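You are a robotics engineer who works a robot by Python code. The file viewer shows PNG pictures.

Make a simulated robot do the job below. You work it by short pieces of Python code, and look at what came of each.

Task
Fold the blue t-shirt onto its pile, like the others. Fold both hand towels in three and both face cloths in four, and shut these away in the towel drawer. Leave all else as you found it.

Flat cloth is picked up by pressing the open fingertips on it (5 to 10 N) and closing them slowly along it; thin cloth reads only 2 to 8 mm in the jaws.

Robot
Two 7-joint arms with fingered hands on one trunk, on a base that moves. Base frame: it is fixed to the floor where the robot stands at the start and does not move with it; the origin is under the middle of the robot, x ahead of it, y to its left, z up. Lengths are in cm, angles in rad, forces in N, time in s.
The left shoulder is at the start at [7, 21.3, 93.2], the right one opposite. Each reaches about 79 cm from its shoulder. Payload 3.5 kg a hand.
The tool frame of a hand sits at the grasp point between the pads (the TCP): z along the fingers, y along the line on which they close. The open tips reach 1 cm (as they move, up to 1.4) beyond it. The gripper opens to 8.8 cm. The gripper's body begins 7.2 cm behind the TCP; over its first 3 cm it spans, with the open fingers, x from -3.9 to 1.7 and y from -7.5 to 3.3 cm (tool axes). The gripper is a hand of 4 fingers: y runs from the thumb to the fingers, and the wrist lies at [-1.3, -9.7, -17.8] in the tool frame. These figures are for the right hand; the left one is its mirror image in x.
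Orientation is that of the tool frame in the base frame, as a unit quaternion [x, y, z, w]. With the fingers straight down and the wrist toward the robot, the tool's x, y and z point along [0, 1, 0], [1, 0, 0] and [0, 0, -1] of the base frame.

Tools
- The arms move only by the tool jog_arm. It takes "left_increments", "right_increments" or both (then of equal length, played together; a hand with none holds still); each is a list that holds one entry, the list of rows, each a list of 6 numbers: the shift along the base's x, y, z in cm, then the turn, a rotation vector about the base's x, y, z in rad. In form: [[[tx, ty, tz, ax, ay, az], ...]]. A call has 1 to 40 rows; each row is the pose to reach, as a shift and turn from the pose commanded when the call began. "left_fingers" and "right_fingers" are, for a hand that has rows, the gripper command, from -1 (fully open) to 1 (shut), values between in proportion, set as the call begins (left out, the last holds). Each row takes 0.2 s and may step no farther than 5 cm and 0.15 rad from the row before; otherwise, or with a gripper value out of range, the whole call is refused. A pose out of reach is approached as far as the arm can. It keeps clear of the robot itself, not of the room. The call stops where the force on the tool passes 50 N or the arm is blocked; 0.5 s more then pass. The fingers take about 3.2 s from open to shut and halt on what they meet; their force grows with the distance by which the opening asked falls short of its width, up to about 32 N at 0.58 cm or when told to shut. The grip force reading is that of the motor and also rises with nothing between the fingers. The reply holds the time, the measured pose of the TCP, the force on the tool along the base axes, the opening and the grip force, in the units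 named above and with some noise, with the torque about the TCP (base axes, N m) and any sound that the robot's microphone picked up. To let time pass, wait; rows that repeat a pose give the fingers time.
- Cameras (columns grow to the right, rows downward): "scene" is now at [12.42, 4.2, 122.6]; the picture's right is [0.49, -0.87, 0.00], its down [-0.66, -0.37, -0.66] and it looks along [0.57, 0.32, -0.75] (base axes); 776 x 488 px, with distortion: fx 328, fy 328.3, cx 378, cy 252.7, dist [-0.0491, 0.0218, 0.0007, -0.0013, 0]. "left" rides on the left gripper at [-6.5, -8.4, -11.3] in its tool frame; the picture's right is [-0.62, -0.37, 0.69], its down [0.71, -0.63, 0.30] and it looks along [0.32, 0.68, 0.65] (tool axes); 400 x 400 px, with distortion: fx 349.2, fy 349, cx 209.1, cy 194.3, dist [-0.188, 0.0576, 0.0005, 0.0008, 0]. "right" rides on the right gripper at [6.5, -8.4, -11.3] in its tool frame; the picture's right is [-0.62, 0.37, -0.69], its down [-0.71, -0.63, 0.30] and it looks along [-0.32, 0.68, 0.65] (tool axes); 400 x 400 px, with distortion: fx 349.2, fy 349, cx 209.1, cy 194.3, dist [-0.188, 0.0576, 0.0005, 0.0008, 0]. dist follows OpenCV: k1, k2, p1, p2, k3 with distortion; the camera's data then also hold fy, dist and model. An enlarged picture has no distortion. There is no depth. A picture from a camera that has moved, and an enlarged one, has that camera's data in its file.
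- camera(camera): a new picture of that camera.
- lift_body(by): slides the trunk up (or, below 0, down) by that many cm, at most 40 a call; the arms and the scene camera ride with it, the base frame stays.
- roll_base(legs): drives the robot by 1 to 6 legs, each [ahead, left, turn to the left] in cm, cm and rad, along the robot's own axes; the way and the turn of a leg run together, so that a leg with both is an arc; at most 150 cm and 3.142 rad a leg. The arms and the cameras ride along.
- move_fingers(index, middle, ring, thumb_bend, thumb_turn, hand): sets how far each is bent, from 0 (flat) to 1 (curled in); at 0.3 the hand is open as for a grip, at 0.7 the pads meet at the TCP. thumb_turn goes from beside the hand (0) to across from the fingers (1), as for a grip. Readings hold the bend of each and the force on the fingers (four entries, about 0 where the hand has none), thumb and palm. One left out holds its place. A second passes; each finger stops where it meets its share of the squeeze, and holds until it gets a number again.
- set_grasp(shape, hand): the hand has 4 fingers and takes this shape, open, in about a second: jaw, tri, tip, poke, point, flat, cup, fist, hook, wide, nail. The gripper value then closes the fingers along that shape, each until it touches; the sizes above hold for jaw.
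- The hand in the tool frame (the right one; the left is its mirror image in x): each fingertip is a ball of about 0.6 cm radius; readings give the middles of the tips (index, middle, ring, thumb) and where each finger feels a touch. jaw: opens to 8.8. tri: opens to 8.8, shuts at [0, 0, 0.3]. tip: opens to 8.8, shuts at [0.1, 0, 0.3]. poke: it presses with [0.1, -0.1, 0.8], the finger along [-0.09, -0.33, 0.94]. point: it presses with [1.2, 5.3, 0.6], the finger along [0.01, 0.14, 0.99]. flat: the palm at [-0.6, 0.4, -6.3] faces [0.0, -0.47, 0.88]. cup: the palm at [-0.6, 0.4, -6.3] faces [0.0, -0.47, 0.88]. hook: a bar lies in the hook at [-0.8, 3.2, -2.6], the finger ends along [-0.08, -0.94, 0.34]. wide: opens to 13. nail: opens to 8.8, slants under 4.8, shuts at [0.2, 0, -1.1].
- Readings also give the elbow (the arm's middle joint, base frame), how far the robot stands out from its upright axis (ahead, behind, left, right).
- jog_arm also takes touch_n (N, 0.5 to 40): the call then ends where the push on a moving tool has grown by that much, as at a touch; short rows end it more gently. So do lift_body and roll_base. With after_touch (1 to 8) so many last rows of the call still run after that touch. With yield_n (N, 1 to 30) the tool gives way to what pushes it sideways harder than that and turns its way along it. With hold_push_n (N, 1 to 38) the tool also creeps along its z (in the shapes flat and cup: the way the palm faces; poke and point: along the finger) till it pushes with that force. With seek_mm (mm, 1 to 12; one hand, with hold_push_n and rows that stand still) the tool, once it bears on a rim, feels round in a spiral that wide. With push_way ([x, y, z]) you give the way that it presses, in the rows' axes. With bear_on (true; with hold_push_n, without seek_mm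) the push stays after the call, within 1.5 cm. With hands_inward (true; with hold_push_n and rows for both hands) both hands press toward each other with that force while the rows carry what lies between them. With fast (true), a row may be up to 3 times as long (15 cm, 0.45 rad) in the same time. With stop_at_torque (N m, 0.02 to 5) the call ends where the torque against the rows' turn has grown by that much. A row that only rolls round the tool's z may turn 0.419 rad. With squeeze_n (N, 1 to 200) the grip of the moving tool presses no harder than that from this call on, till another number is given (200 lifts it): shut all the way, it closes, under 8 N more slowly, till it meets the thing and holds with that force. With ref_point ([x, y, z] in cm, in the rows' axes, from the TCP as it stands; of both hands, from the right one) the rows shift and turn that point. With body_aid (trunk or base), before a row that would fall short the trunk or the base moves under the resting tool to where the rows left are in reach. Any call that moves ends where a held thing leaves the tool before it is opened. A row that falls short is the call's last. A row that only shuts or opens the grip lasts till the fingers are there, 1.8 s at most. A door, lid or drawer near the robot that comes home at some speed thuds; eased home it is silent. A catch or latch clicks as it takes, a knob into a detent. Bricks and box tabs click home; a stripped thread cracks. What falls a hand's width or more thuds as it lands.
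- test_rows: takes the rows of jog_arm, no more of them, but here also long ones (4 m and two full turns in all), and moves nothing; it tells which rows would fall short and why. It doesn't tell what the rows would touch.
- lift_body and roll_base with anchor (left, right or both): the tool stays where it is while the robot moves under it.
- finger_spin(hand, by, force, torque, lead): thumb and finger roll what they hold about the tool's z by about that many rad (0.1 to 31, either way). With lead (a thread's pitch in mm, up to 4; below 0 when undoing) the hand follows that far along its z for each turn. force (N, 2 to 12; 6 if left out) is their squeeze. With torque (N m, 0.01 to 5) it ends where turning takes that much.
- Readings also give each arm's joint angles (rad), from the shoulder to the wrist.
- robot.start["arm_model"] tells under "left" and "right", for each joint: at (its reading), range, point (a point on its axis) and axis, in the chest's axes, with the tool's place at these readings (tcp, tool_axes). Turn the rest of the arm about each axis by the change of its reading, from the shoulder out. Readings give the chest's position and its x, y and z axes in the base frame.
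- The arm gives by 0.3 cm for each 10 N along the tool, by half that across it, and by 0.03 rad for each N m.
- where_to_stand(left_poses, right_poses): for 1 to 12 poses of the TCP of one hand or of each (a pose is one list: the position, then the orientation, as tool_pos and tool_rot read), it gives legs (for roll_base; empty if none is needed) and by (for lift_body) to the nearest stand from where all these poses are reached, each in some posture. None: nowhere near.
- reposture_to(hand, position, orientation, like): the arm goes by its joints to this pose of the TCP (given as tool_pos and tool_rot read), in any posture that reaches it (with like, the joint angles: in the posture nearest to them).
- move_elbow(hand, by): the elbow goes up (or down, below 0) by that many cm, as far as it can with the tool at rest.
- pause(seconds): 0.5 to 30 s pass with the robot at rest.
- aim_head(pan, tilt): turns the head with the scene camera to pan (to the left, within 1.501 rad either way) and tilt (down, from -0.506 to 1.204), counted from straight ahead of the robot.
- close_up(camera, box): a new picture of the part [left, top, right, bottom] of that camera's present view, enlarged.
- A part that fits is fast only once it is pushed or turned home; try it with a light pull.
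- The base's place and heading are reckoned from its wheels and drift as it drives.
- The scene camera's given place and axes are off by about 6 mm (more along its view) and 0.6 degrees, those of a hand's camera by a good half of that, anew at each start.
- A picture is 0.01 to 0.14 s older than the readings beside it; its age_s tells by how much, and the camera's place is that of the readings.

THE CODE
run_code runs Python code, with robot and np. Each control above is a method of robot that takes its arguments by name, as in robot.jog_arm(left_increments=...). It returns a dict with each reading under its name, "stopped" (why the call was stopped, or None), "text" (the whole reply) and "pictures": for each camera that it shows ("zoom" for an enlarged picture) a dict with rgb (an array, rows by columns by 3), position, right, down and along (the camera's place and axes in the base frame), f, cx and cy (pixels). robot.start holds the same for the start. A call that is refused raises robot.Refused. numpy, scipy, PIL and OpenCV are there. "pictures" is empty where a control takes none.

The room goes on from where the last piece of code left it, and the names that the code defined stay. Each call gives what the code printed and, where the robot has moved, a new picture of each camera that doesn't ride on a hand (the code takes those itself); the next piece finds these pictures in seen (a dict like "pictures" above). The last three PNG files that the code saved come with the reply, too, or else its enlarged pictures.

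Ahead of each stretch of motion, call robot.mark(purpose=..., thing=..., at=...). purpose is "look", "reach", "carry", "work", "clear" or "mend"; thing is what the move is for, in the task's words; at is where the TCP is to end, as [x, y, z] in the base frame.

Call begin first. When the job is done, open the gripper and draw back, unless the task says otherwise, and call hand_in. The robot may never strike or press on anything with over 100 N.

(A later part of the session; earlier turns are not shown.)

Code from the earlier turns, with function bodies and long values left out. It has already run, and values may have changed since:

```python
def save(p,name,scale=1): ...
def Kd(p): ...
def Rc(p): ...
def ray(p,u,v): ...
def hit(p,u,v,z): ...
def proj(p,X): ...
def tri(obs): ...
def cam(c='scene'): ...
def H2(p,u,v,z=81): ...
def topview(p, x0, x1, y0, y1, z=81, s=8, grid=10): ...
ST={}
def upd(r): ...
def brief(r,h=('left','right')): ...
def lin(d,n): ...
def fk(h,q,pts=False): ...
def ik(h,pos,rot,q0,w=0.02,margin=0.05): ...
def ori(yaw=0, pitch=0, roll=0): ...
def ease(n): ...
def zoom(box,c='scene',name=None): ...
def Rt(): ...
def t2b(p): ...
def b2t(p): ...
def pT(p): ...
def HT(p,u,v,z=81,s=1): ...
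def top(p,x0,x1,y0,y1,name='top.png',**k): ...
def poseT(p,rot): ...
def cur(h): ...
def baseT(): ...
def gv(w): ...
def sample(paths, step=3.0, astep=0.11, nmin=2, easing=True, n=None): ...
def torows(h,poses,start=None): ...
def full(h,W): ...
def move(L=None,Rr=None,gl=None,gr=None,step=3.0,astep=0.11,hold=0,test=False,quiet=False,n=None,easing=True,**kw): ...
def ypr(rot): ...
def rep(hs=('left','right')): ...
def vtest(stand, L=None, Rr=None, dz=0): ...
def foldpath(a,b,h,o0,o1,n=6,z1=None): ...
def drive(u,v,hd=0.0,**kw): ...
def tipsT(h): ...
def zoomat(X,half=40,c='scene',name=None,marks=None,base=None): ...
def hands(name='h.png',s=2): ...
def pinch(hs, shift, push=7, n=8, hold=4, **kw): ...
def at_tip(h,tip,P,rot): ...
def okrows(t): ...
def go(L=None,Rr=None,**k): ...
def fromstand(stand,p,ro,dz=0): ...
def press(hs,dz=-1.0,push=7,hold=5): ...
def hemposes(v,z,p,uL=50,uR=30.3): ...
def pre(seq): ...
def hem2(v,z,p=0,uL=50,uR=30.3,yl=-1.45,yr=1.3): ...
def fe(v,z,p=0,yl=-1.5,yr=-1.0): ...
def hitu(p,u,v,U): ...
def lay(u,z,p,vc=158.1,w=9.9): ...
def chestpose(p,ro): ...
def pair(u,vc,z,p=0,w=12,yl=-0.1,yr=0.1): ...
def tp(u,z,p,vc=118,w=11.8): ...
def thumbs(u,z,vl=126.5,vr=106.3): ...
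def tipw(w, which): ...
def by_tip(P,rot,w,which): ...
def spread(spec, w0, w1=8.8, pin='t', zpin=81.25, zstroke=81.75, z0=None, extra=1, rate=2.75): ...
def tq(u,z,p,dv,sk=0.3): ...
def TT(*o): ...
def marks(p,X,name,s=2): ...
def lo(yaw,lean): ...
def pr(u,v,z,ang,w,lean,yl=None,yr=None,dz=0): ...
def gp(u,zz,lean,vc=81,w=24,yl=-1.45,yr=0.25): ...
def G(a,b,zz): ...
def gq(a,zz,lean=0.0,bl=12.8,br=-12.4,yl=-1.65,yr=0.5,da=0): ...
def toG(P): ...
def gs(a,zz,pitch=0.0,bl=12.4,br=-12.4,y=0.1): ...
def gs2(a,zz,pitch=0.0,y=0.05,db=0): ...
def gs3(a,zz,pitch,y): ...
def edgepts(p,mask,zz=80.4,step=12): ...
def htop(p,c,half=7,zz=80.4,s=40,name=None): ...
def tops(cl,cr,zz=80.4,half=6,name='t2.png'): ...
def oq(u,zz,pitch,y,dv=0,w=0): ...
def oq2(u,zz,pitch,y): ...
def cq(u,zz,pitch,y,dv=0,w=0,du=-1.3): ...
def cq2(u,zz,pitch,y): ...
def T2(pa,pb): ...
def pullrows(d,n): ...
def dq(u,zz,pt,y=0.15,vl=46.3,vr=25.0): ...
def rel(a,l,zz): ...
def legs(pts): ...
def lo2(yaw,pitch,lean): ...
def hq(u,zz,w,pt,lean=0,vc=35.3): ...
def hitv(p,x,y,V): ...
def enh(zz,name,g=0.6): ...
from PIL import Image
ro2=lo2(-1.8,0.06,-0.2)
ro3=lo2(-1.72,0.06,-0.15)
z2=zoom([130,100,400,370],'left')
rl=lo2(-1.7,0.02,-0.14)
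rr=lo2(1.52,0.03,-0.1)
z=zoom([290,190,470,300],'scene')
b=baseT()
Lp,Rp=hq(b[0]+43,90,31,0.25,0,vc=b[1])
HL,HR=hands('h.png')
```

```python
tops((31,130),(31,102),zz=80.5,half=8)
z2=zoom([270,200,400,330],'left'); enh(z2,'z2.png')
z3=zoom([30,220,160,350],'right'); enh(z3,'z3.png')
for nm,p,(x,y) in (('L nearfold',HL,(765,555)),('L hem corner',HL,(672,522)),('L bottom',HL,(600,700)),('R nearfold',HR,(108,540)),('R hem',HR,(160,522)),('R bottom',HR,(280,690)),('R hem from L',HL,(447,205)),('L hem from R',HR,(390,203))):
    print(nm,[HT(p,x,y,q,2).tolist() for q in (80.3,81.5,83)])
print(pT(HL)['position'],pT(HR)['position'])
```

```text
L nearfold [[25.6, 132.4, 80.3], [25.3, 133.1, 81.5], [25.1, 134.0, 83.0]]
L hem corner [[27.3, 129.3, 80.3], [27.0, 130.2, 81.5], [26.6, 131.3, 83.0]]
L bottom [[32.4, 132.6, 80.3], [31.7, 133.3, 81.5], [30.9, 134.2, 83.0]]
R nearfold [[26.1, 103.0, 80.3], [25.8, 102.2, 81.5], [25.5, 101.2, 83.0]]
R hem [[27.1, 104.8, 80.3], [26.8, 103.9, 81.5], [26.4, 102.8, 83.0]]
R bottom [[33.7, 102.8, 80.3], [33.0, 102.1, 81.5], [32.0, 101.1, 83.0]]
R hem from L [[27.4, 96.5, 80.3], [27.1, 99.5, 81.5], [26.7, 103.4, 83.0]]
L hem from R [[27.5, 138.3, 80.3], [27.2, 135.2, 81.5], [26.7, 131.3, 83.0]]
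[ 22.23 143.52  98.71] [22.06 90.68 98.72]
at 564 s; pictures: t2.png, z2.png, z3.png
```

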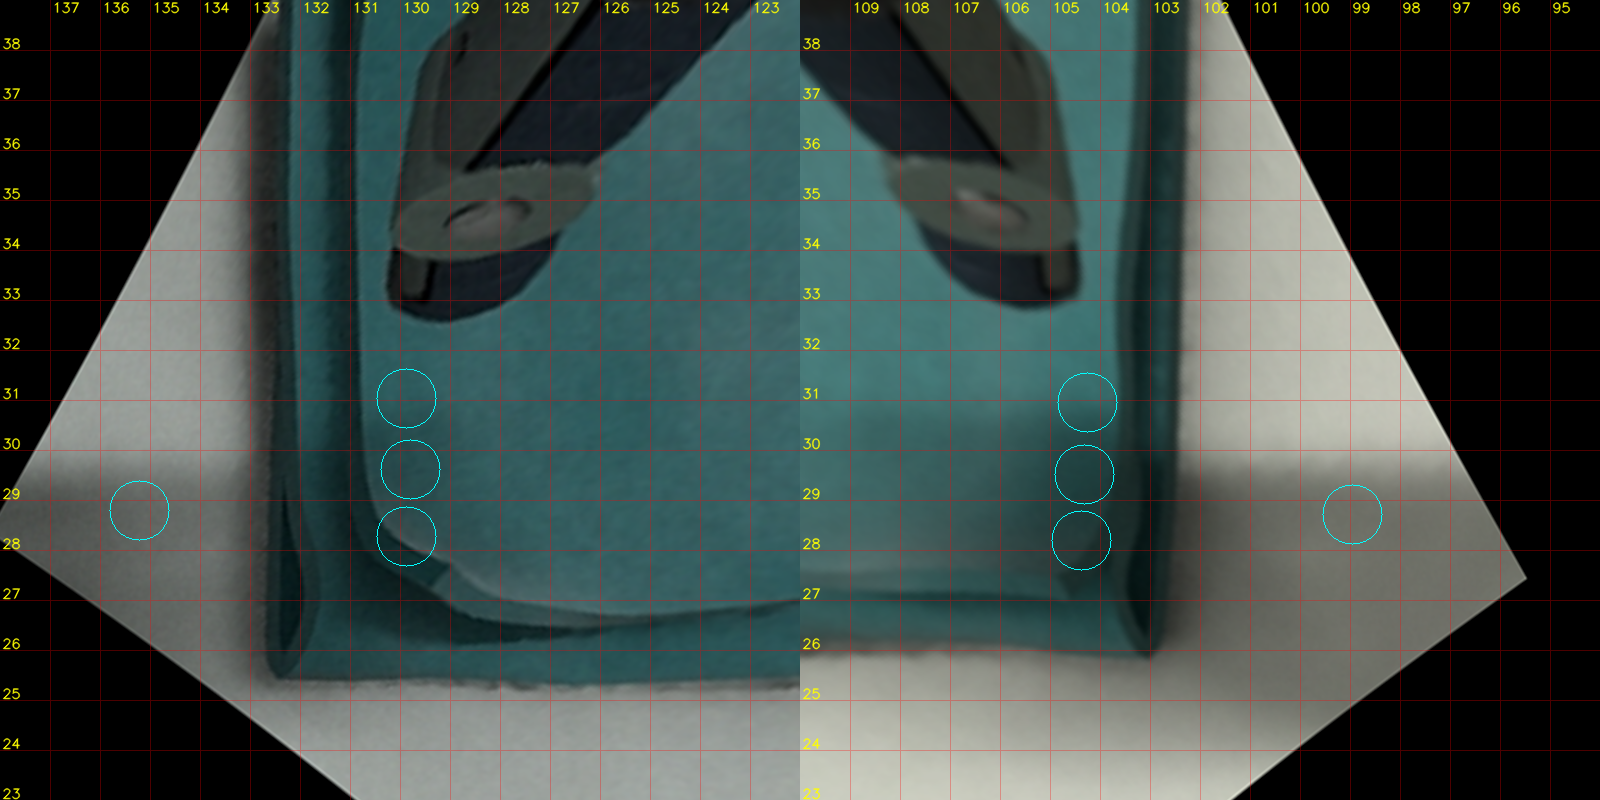

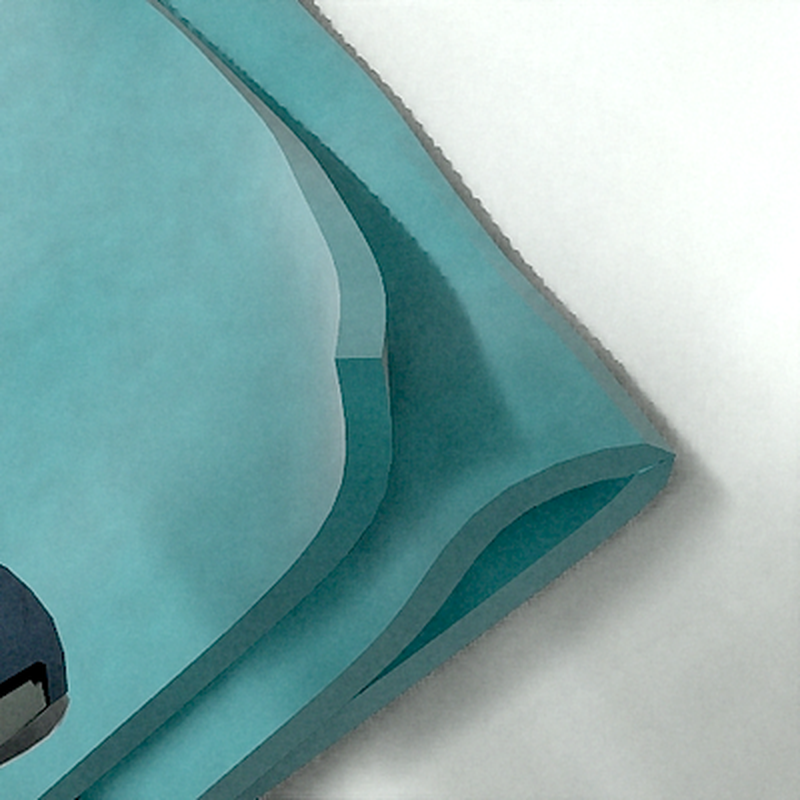

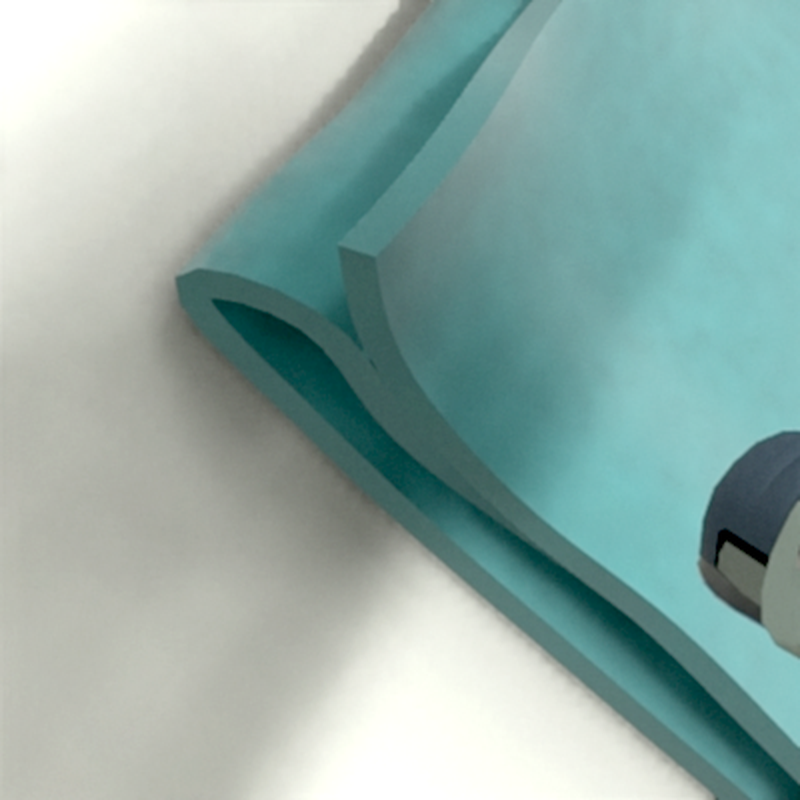

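```python
rl=ori(-1.62,0.24); rr=ori(1.62,0.26)
PL=by_tip([28.2,133.5,80.6],rl,4.2,'t'); PR=by_tip([28.5,101.7,80.6],rr,4.2,'t')
robot.mark(purpose='reach',thing='teal hand towel',at=list(t2b(PL[0])))
go(L=[(PL[0]+[0,0,1.2],rl)],Rr=[(PR[0]+[0,0,1.2],rr)],step=2.0)
press(['left','right'],dz=-0.8,push=7)
print(tipsT('left').round(1),tipsT('right').round(1))
HL,HR=hands('h.png')
```

```text
t 565.9 stopped: None baseT [-14.58 117.05  -0.  ] chest z 111.95
   left [ 28.  130.9  82.8] ypr [-1.62  0.24  0.  ] F [-0.1, -0.2, 0.1] gap 4.22 grip 0.1 ff [0.0, 0.0, 0.0, 0.0, 0.0, 0.0] q [2.08, 0.56, 0.16, 1.84, -0.46, -0.54, -1.79]
   right [ 28.3 104.3  82.7] ypr [1.61 0.26 0.  ] F [0.3, -0.7, 0.2] gap 4.19 grip 0.1 ff [0.1, 0.0, 0.0, 0.1, 0.0, 0.0] q [2.0, 0.72, 0.43, 1.84, -0.16, -0.56, -1.91]
t 567.6 stopped: None baseT [-14.59 117.04  -0.  ] chest z 111.95
   left [ 28.  130.8  81.8] ypr [-1.62  0.23  0.01] F [0.0, 1.8, 7.6] gap 4.19 grip 0.2 ff [0.1, 0.0, 0.0, 0.1, 7.5, 0.1] q [2.05, 0.55, 0.17, 1.82, -0.47, -0.52, -1.8]
   right [ 28.3 104.4  81.8] ypr [ 1.62  0.26 -0.  ] F [0.3, -1.8, 7.6] gap 4.19 grip 0.0 ff [0.0, 0.1, 0.1, 0.0, 7.5, 0.0] q [1.96, 0.7, 0.44, 1.82, -0.17, -0.56, -1.92]
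  >> left_mean force: [-0.34, 1.98, 8.16]
  >> left_touch: [-, -, -, [-0.22, -3.16, 0.97]]
  >> right_mean force: [0.36, -2.17, 8.04]
  >> right_touch: [-, -, -, [0.38, -3.08, 0.97]]
[[ 27.4 128.1  82. ]
 [ 28.7 128.   82.1]
 [ 30.2 128.   82.4]
 [ 28.1 133.4  80.8]] [[ 27.7 107.1  82.2]
 [ 29.  107.1  82.1]
 [ 30.4 107.1  82.5]
 [ 28.4 101.8  80.7]]
at 568 s; pictures: scene, h.png
```

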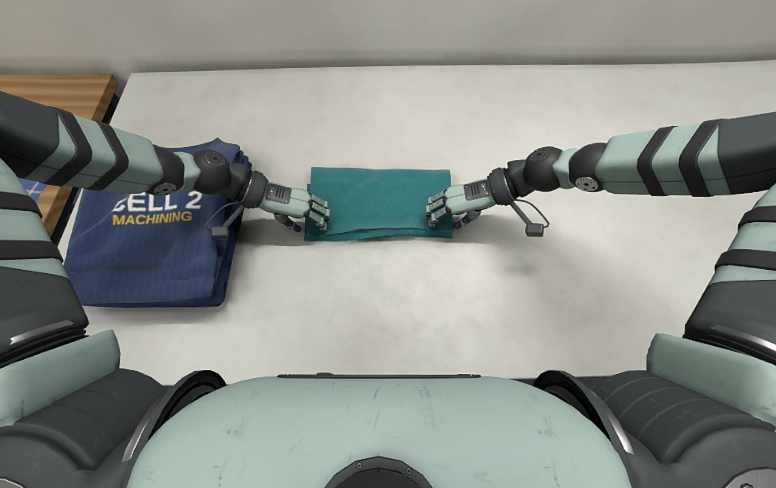

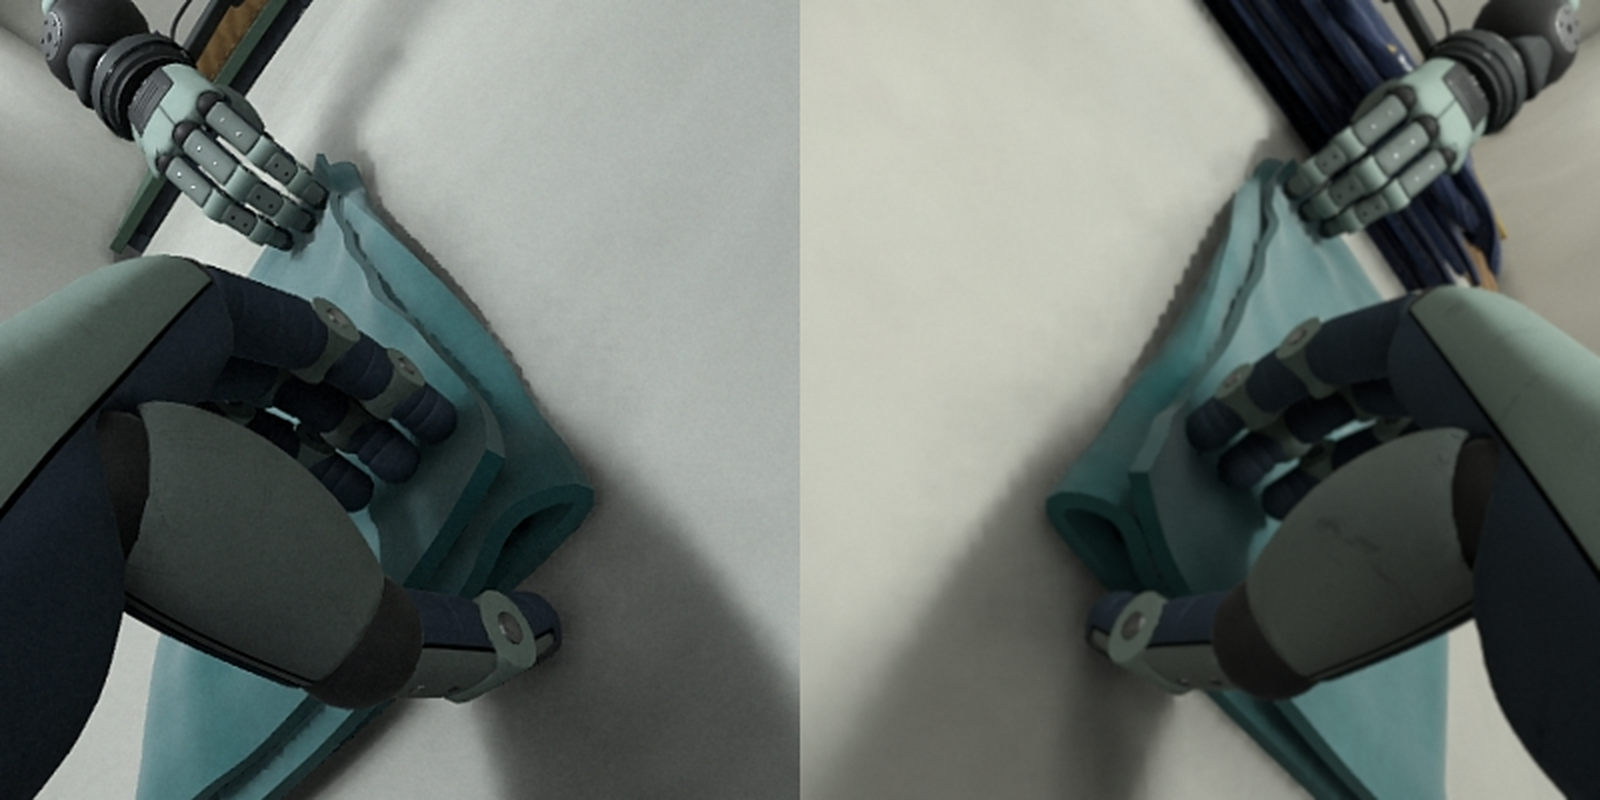

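```python
pl,_=cur('left'); pr,_=cur('right')
rl=ori(-1.62,0.33); rr=ori(1.62,0.35)
go(L=[(pl+[0,-1.1,-0.25],rl)],Rr=[(pr+[0,1.0,-0.25],rr)],gl=1,gr=1,n=8,hold=5,easing=False,hold_push_n=6.5,squeeze_n=20)
print(np.round(ST['left_fingertips'],2),np.round(ST['right_fingertips'],2))
HL,HR=hands('h.png')
z2=zoom([170,180,330,340],'left'); enh(z2,'z2.png')
z3=zoom([90,180,250,340],'right'); enh(z3,'z3.png')
```

```text
t 570.6 stopped: None baseT [-14.58 117.04  -0.  ] chest z 111.95
   left [ 28.1 129.5  81.7] ypr [-1.62  0.34  0.  ] F [0.8, -3.0, 7.4] gap 0.3 grip 20.1 ff [0.0, 0.0, 0.0, 0.1, 0.0, 0.0] q [1.97, 0.59, 0.22, 1.78, -0.54, -0.56, -1.8]
   right [ 28.4 105.5  81.8] ypr [ 1.62  0.36 -0.01] F [1.4, 2.4, 6.4] gap 0.0 grip 20.3 ff [0.0, 0.0, 0.0, 0.1, 0.0, 0.1] q [1.89, 0.74, 0.47, 1.78, -0.26, -0.6, -1.92]
  >> left_mean force: [0.76, -2.71, 6.3]
  >> right_mean force: [0.89, 1.44, 7.58]
[[-0.6   0.5   0.41]
 [ 0.92  0.75  0.19]
 [ 2.43  0.31  0.14]
 [-0.22 -0.93  0.22]] [[ 0.49  0.71  0.5 ]
 [-0.69  0.54  0.39]
 [-2.33 -0.04  0.07]
 [ 0.12 -0.96  0.34]]
at 571 s; pictures: scene, h.png, z2.png, z3.png
```

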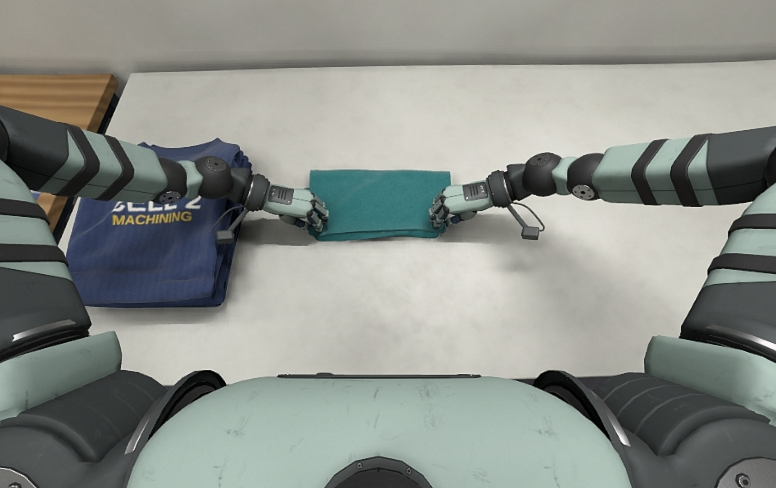

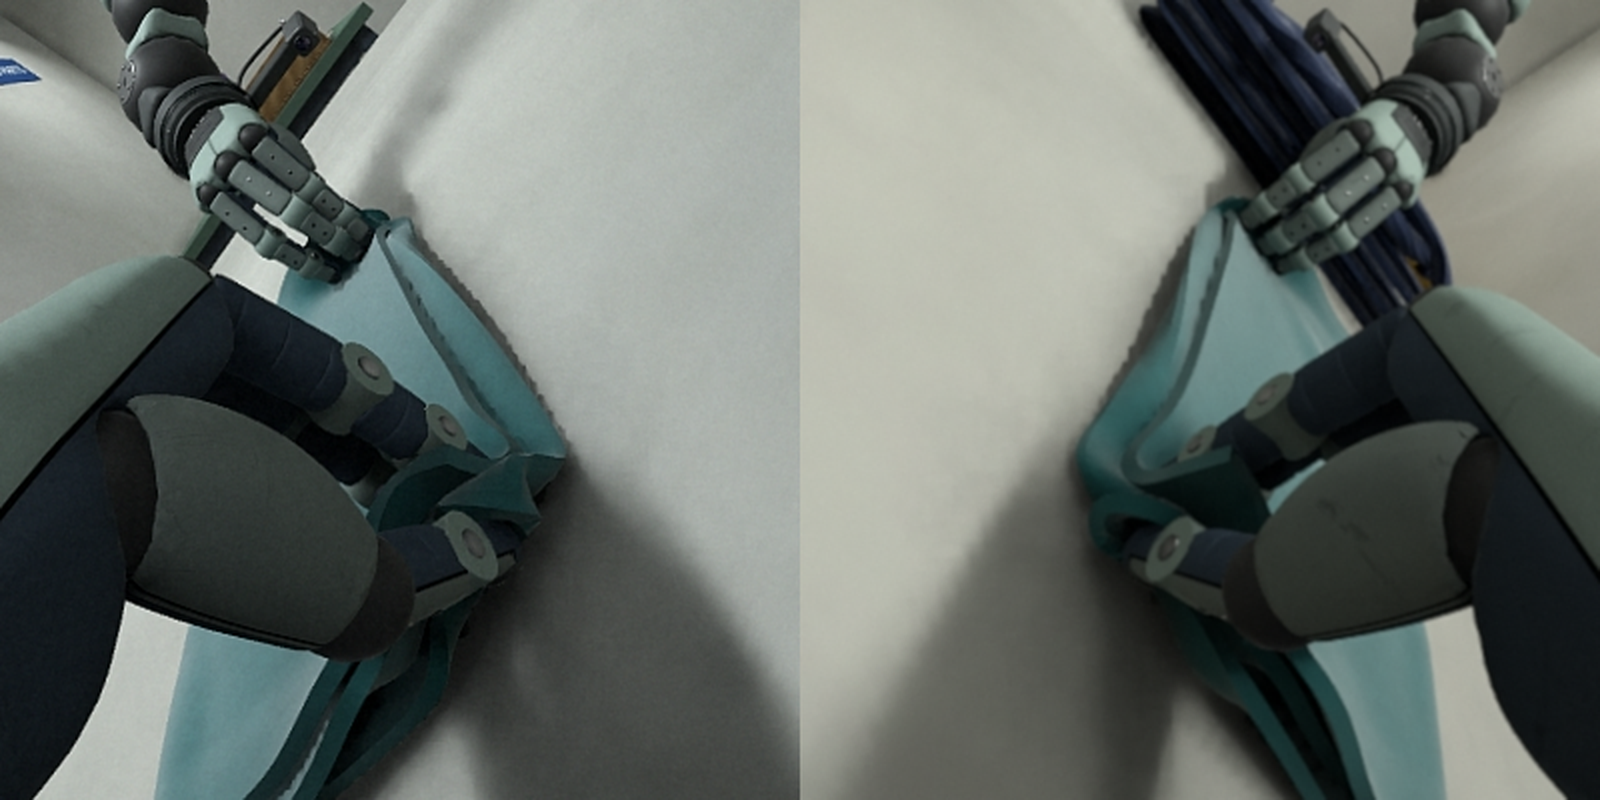

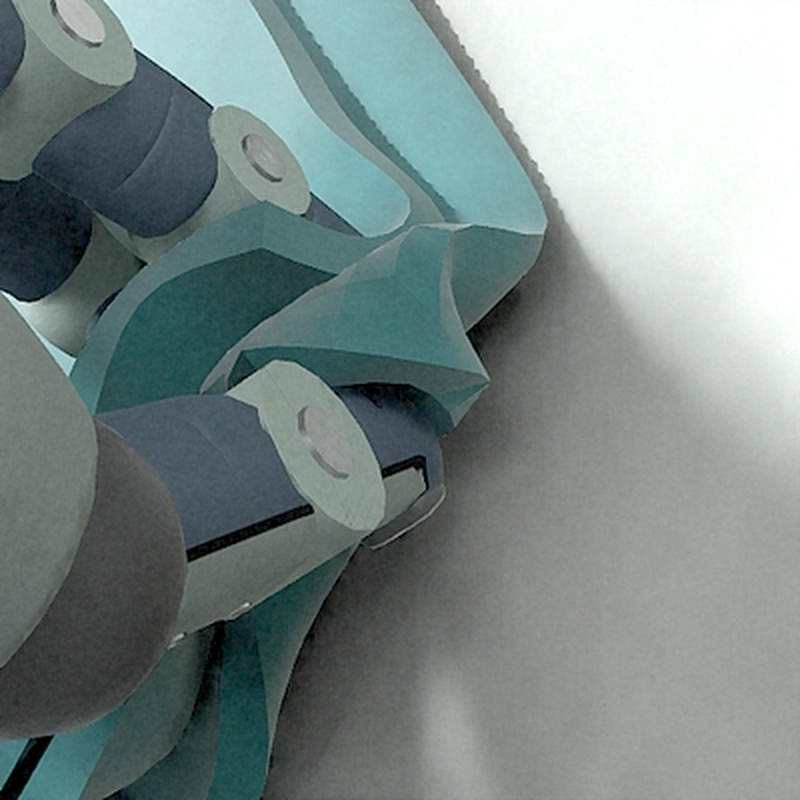

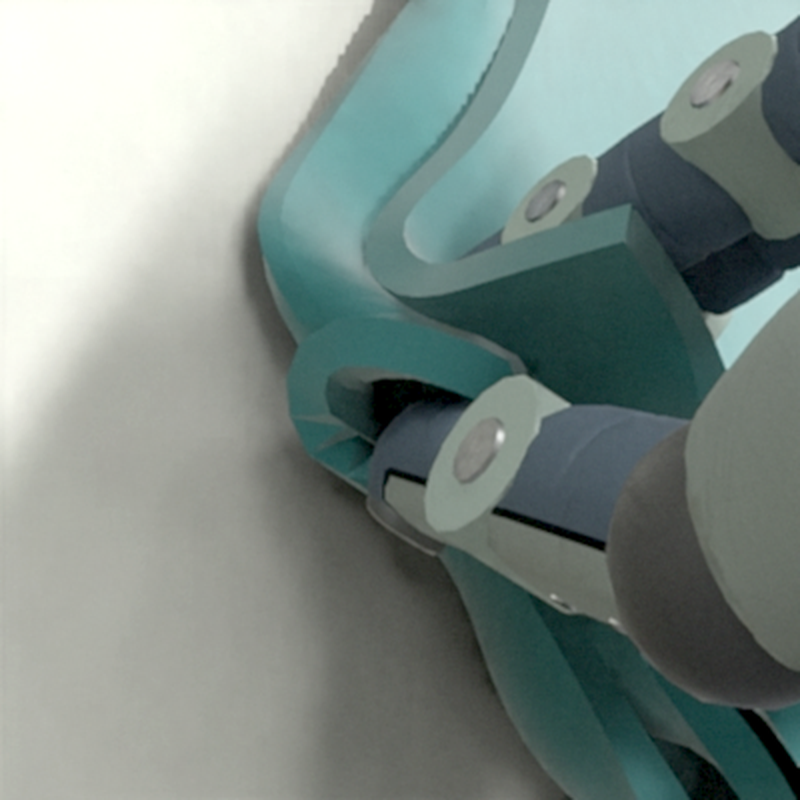

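```python
vc=117.5
robot.mark(purpose='carry',thing='teal hand towel',at=list(t2b([36.5,129.3,100])))
a=hq(28.8,85.5,23.7,0.3,-0.08,vc); b=hq(32,93,23.6,0.2,-0.25,vc); c=hq(36.5,100,23.6,0.15,-0.3,vc)
go(L=[a[0],b[0],c[0]],Rr=[a[1],b[1],c[1]],step=1.8)
print(np.round(ST['left_fingertips'],2),np.round(ST['right_fingertips'],2))
HL,HR=hands('h.png')
z=zoom([270,110,490,260],'scene',name='z1.png')
```

```text
t 573.8 stopped: None baseT [-14.58 117.04  -0.  ] chest z 111.94
   left [ 36.4 129.5  99.6] ypr [-1.52  0.14 -0.31] F [0.4, -3.3, -0.3] gap 0.03 grip 20.0 ff [0.0, 0.1, 0.1, 0.1, 0.0, 0.0] q [2.18, 0.48, 0.48, 1.34, -0.36, -1.18, -1.11]
   right [ 36.4 105.7  99.7] ypr [1.53 0.14 0.32] F [-0.3, 2.8, -0.5] gap 0.0 grip 20.3 ff [0.0, 0.0, 0.1, 0.1, 0.0, 0.1] q [2.14, 0.51, 0.66, 1.35, -0.02, -1.19, -1.33]
[[-0.6   0.5   0.41]
 [ 0.85  0.63  0.27]
 [ 2.27 -0.09 -0.11]
 [-0.11 -1.06  0.21]] [[ 0.62  0.59  0.33]
 [-0.65  0.47  0.41]
 [-2.24 -0.17  0.16]
 [ 0.12 -0.96  0.34]]
at 575 s; pictures: scene, h.png, z1.png
```

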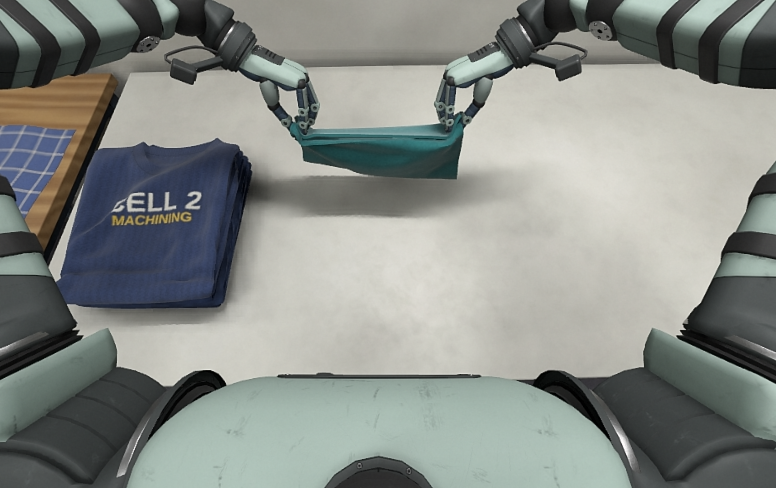

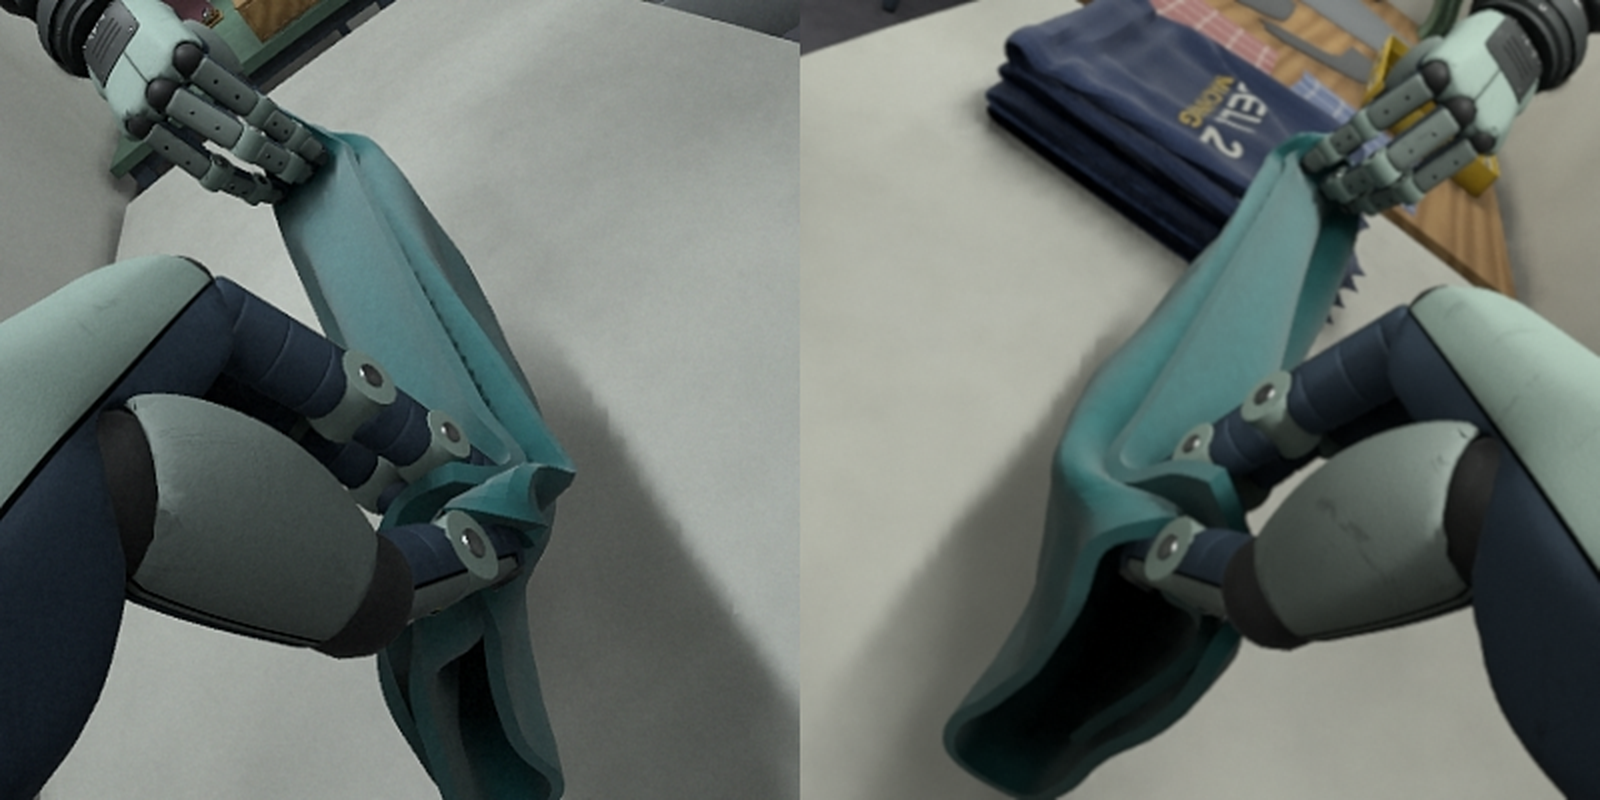

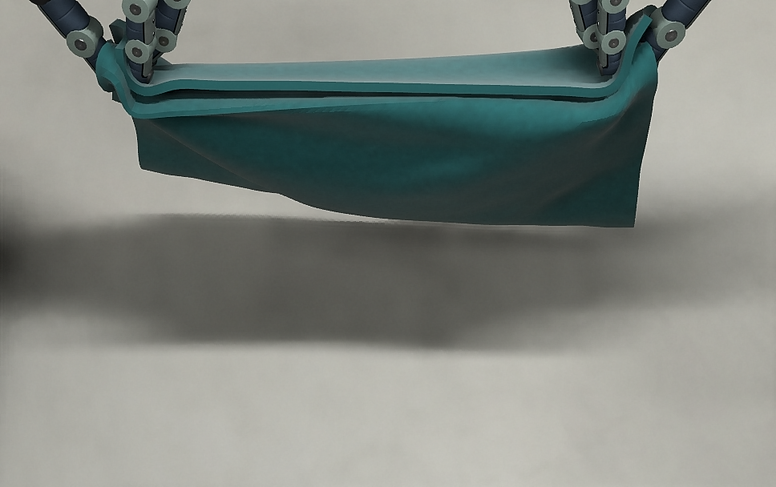

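```python
robot.mark(purpose='carry',thing='teal hand towel',at=list(t2b([-20,47,100])))
r=upd(robot.roll_base(legs=legs([(-60,78,0),(-71,35.4,0)]))); rep()
HL,HR=hands('h.png')
S=cam('scene'); Image.fromarray(S['rgb']).resize((1552,976),Image.LANCZOS).save('s.png')
```

```text
t 580.8 stopped: None baseT [-70.98  34.84   0.  ] chest z 111.94
   left [-20.4  47.6  99.6] ypr [-1.51  0.14 -0.31] F [0.4, -3.3, -0.2] gap 0.03 grip 20.1 ff [0.0, 0.0, 0.0, 0.0, 0.0, 0.0] q [2.18, 0.48, 0.48, 1.34, -0.36, -1.18, -1.11]
   right [-20.3  23.7  99.6] ypr [1.54 0.14 0.32] F [0.0, 2.9, -0.7] gap 0.0 grip 20.1 ff [0.0, 0.0, 0.0, 0.0, 0.1, 0.1] q [2.14, 0.51, 0.66, 1.34, -0.02, -1.19, -1.33]
at 581 s; pictures: scene, h.png, s.png
```

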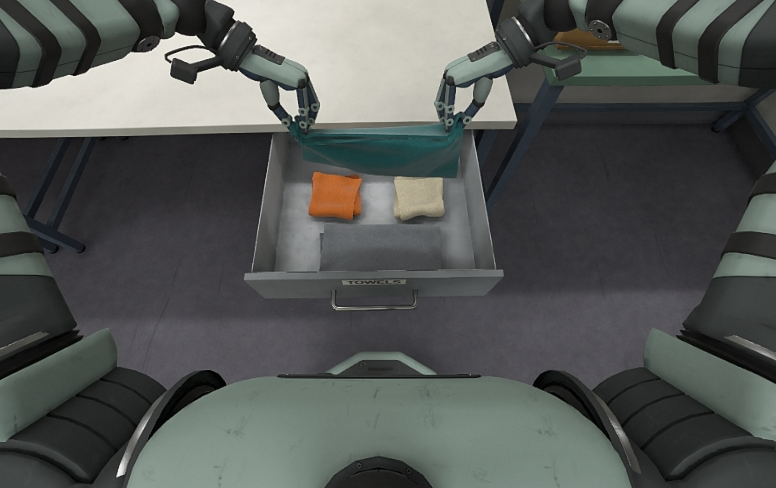

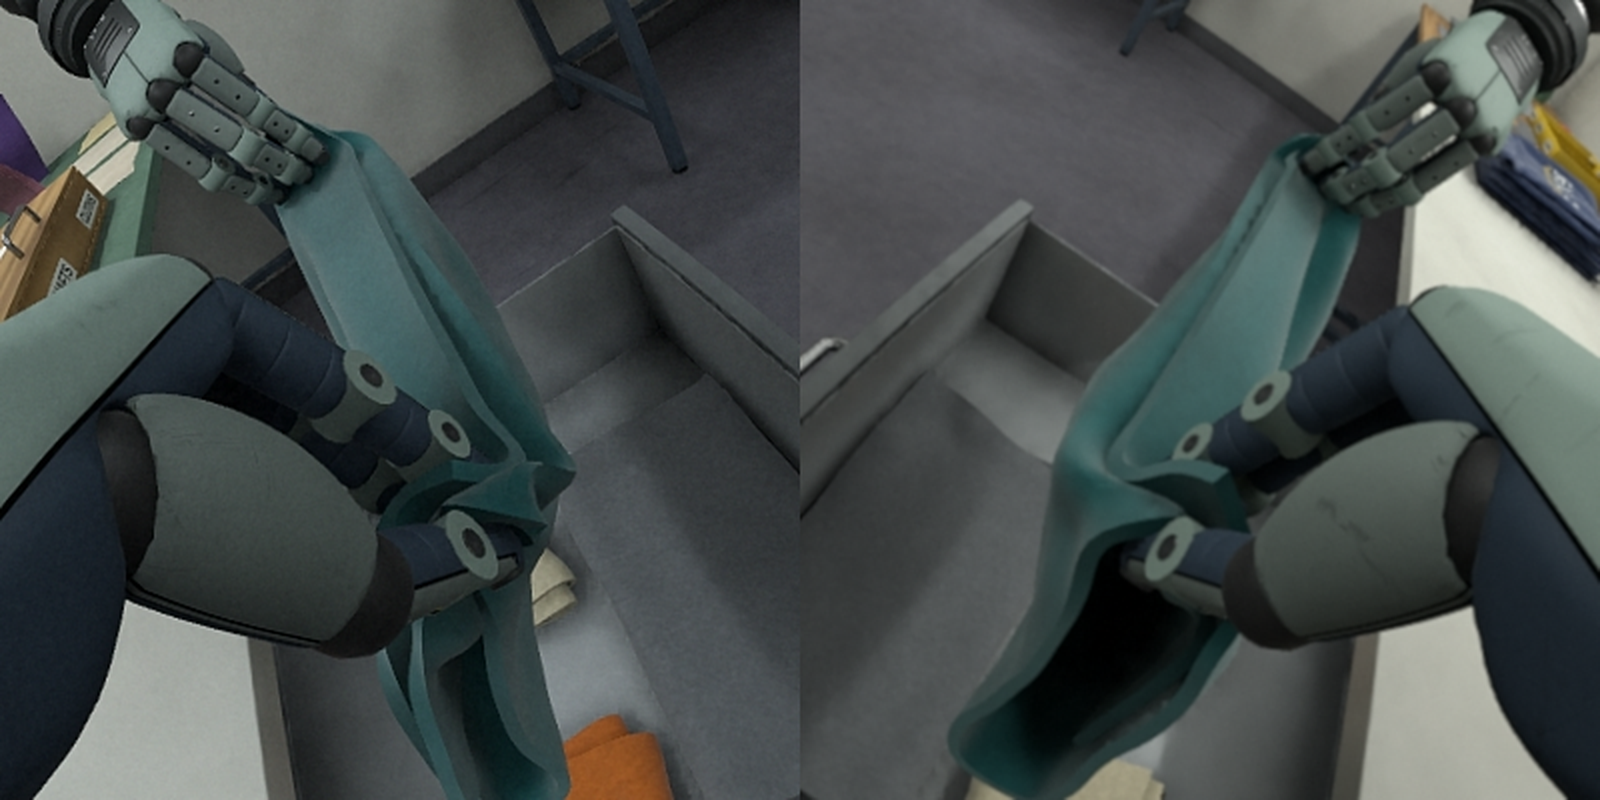

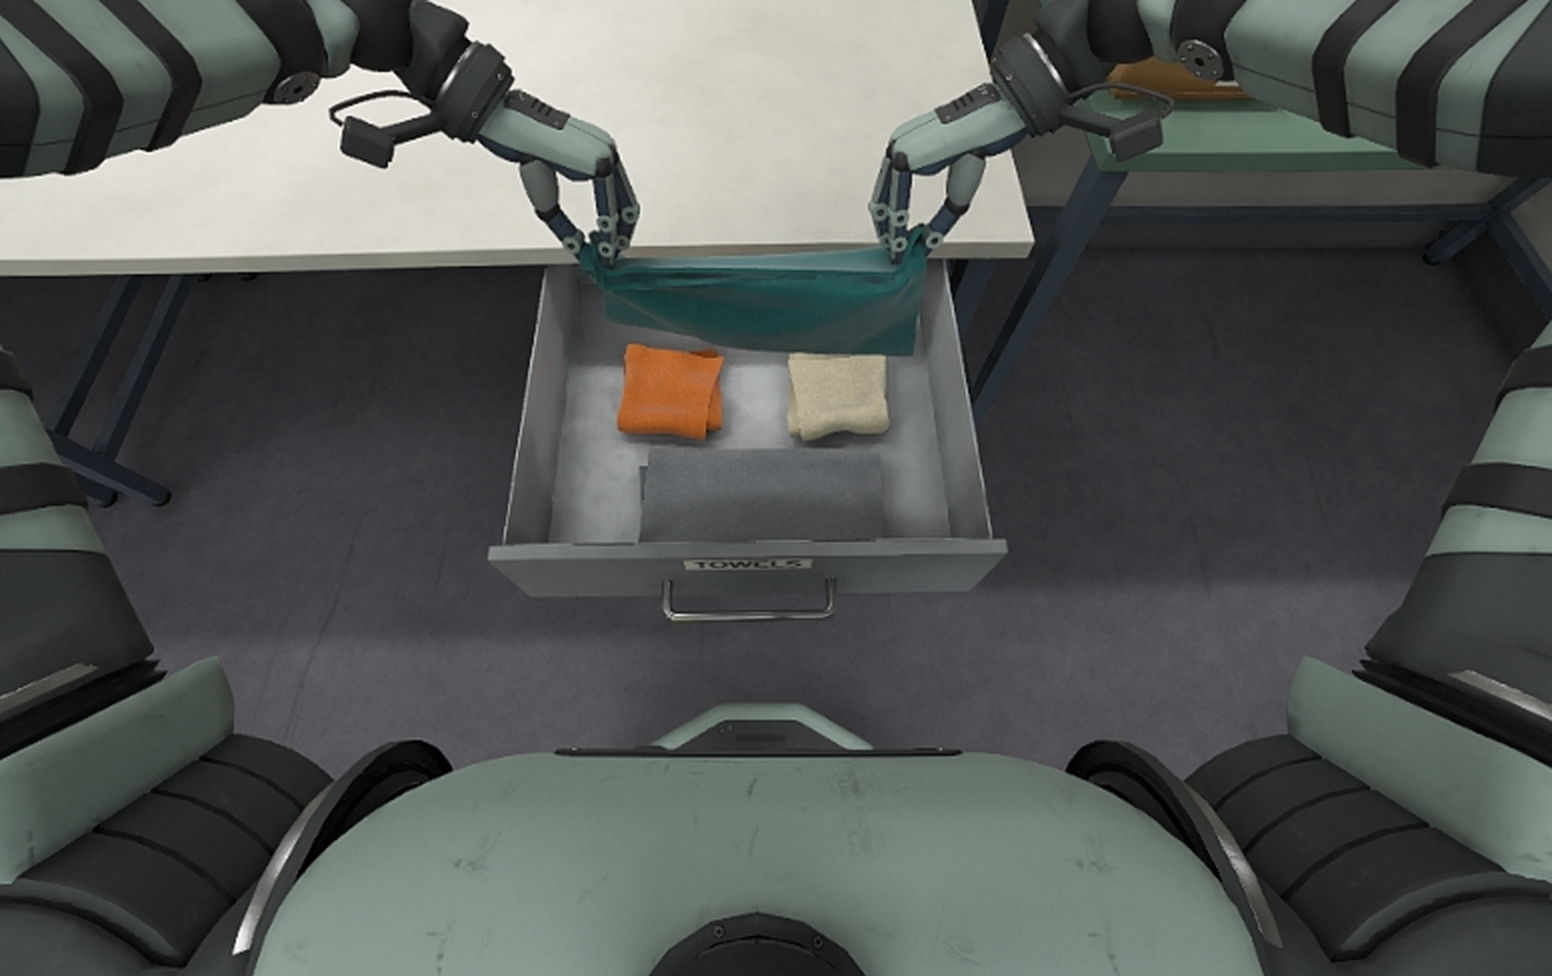

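```python
def tri2(p1,xy1,p2,xy2,s=2):
    A=np.zeros((3,3));b=np.zeros(3);rs=[]
    for p,(x,y) in((p1,xy1),(p2,xy2)):
        P=pT(p); w=ray(P,x/s,y/s); w=w/np.linalg.norm(w); o=np.array(P['position']); M=np.eye(3)-np.outer(w,w); A+=M; b+=M@o; rs.append((M,o))
    X=np.linalg.solve(A,b); return X.round(1),round(float(np.linalg.norm(rs[0][0]@(X-rs[0][1]))),2)
print('R low',tri2(S,(913,353),HR,(150,740)))
print('L low',tri2(S,(607,320),HL,(565,790)))
print('R lowest',[hitv(HR,240,798,V) for V in (20,21,22)])
print('grey',HT(S,650,450,65.5,2),HT(S,882,450,65.5,2),'drawer corners',HT(S,505,546,76.5,2),HT(S,990,540,76.5,2))
print('from L',HT(HL,617,225,76,2),'from R',HT(HR,230,222,76,2))
```

```text
R low (array([-21.4,  20.3,  89. ]), 0.05)
L low (array([-17.1,  49.9,  88. ]), 0.15)
R lowest [array([-18.3,  20. ,  89.5]), array([-17.5,  21. ,  86.1]), array([-16.7,  22. ,  82.7])]
grey [-19.1  48.7  65.5] [-18.9  19.   65.5] drawer corners [-36.4  60.7  76.5] [-35.3  11.   76.5]
from L [-35.9  10.8  76. ] from R [-36.6  61.5  76. ]
at 581 s; pictures: none, as the robot has not moved
```

```python
vc=35.3
def hq2(u,zz,w,pt,lean,yaw,vc): return ([u,vc+w/2,zz],lo2(-yaw,pt,lean)),([u,vc-w/2,zz],lo2(yaw,pt,lean))
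robot.mark(purpose='carry',thing='teal hand towel',at=list(t2b([-32.2,47.1,68.2])))
W=[hq2(-21.0,88,23.7,0.14,-0.3,1.6,vc),hq2(-21.5,80.5,23.7,0.13,-0.3,1.62,vc),hq2(-24,77.2,23.7,0.12,-0.28,1.65,vc),hq2(-27.5,73.7,23.7,0.12,-0.25,1.68,vc)]
go(L=[w[0] for w in W],Rr=[w[1] for w in W],step=1.6)
HL,HR=hands('h.png')
z=zoom([290,190,470,300],'scene'); enh(z,'z1.png')
```

```text
t 586.1 stopped: None baseT [-70.98  34.83   0.  ] chest z 111.96
   left [-27.6  46.9  73.7] ypr [-1.64  0.15 -0.25] F [0.4, -2.6, 0.2] gap 0.03 grip 20.0 ff [0.0, 0.0, 0.0, 0.0, 0.0, 0.0] q [1.71, 0.34, 0.25, 1.38, -0.52, -0.76, -1.53]
   right [-27.6  23.3  73.7] ypr [1.64 0.15 0.25] F [0.0, 2.3, -0.3] gap 0.0 grip 19.8 ff [0.1, 0.0, 0.1, 0.1, 0.0, 0.0] q [1.68, 0.45, 0.47, 1.42, -0.2, -0.78, -1.72]
at 586 s; pictures: scene, h.png, z1.png
```

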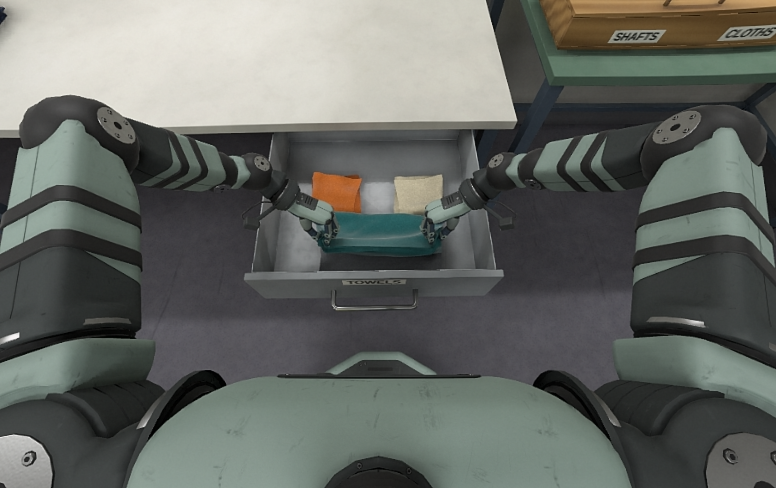

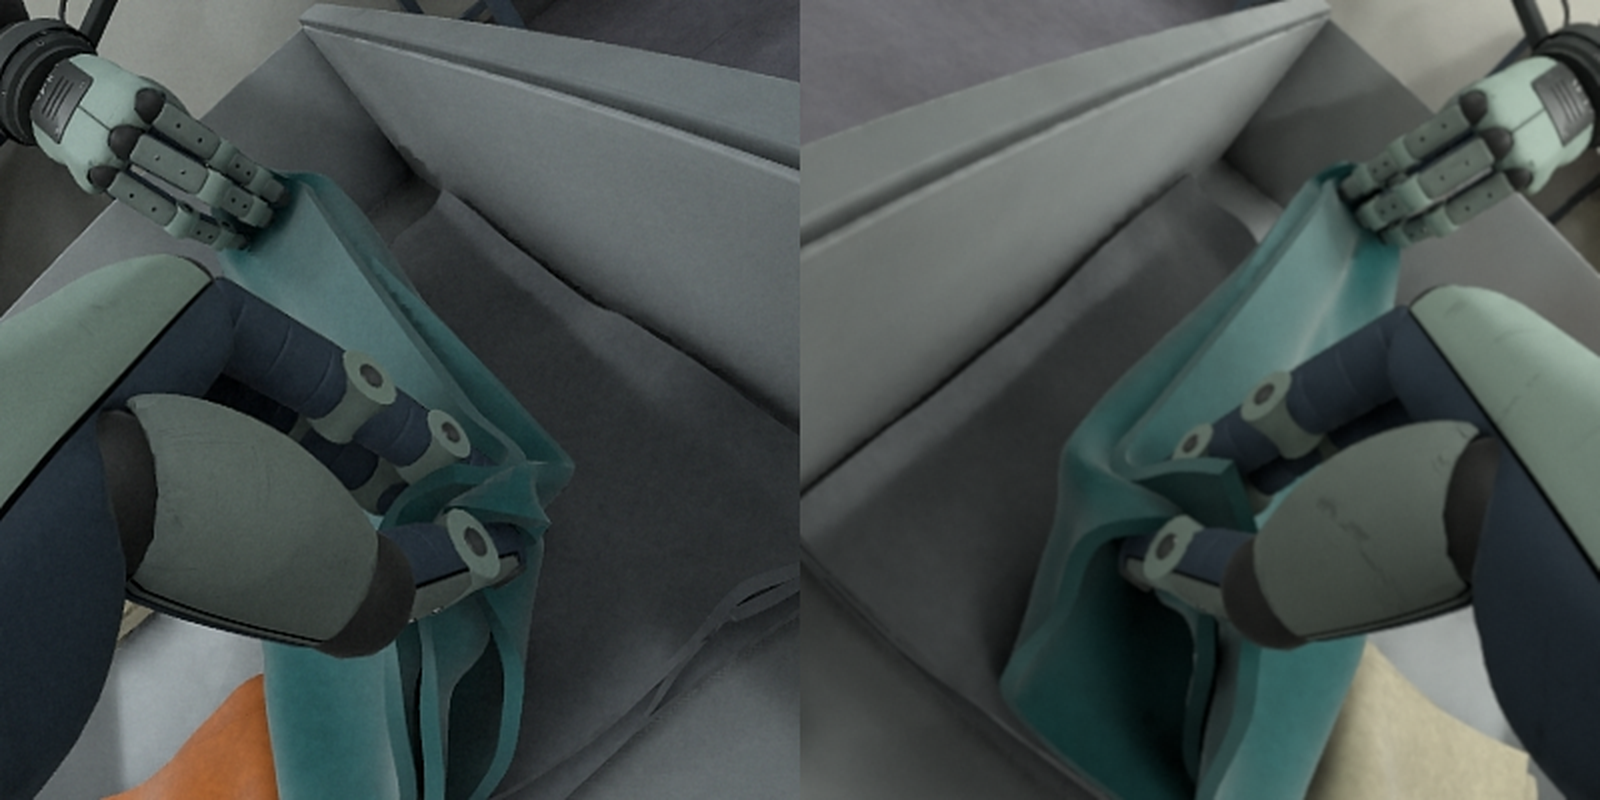

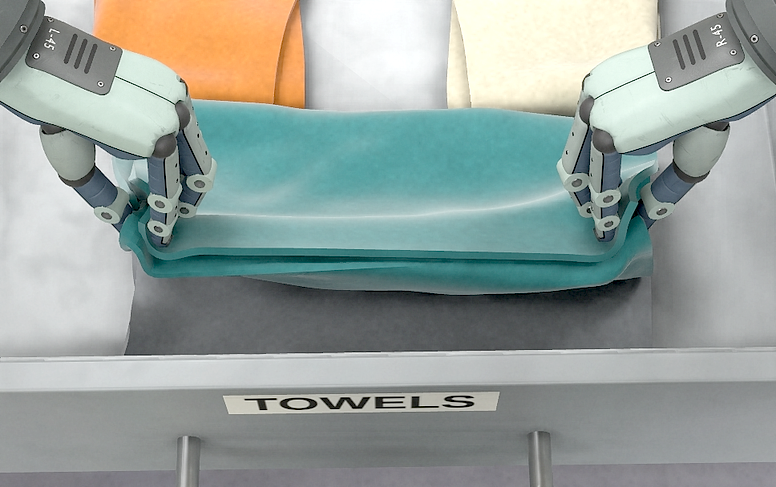

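```python
print('far edge',HT(z,250,101,68),HT(z,480,108,68),'belly',HT(z,480,294,67.5), 'R bottom touch',HT(HR,203,690,66.2,2))
W=[hq2(-31,72.8,23.7,0.11,-0.22,1.7,vc),hq2(-32.6,71.0,23.7,0.1,-0.22,1.72,vc),hq2(-32.6,69.3,23.7,0.1,-0.2,1.72,vc)]
for h,w in((0,W[-1][0]),(1,W[-1][1])): print(np.round(w[0]+w[1]@np.array([-6.5 if h==0 else 6.5,-8.4,-11.3]),1))
go(L=[w[0] for w in W],Rr=[w[1] for w in W],step=1.0,touch_n=10)
HL,HR=hands('h.png')
z=zoom([290,190,470,300],'scene'); enh(z,'z1.png')
```

```text
far edge [-16.6  42.7  68. ] [-17.   29.2  68. ] belly [-28.6  29.5  67.5] R bottom touch [-27.7  20.9  66.2]
[-35.5  57.5  80.5]
[-35.5  13.1  80.5]
t 589.6 stopped: None baseT [-70.98  34.83   0.  ] chest z 111.86
   left [-32.6  47.1  69.3] ypr [-1.7   0.13 -0.2 ] F [0.2, -3.9, 0.3] gap 0.02 grip 20.3 ff [0.0, 0.0, 0.1, 0.0, 0.1, 0.0] q [1.67, 0.32, 0.18, 1.53, -0.5, -0.57, -1.71]
   right [-32.7  23.4  69.3] ypr [1.7  0.13 0.2 ] F [-0.1, 3.6, -0.1] gap 0.0 grip 20.1 ff [0.0, 0.0, 0.0, 0.1, 0.1, 0.0] q [1.64, 0.44, 0.38, 1.57, -0.24, -0.58, -1.86]
at 590 s; pictures: scene, h.png, z1.png
```

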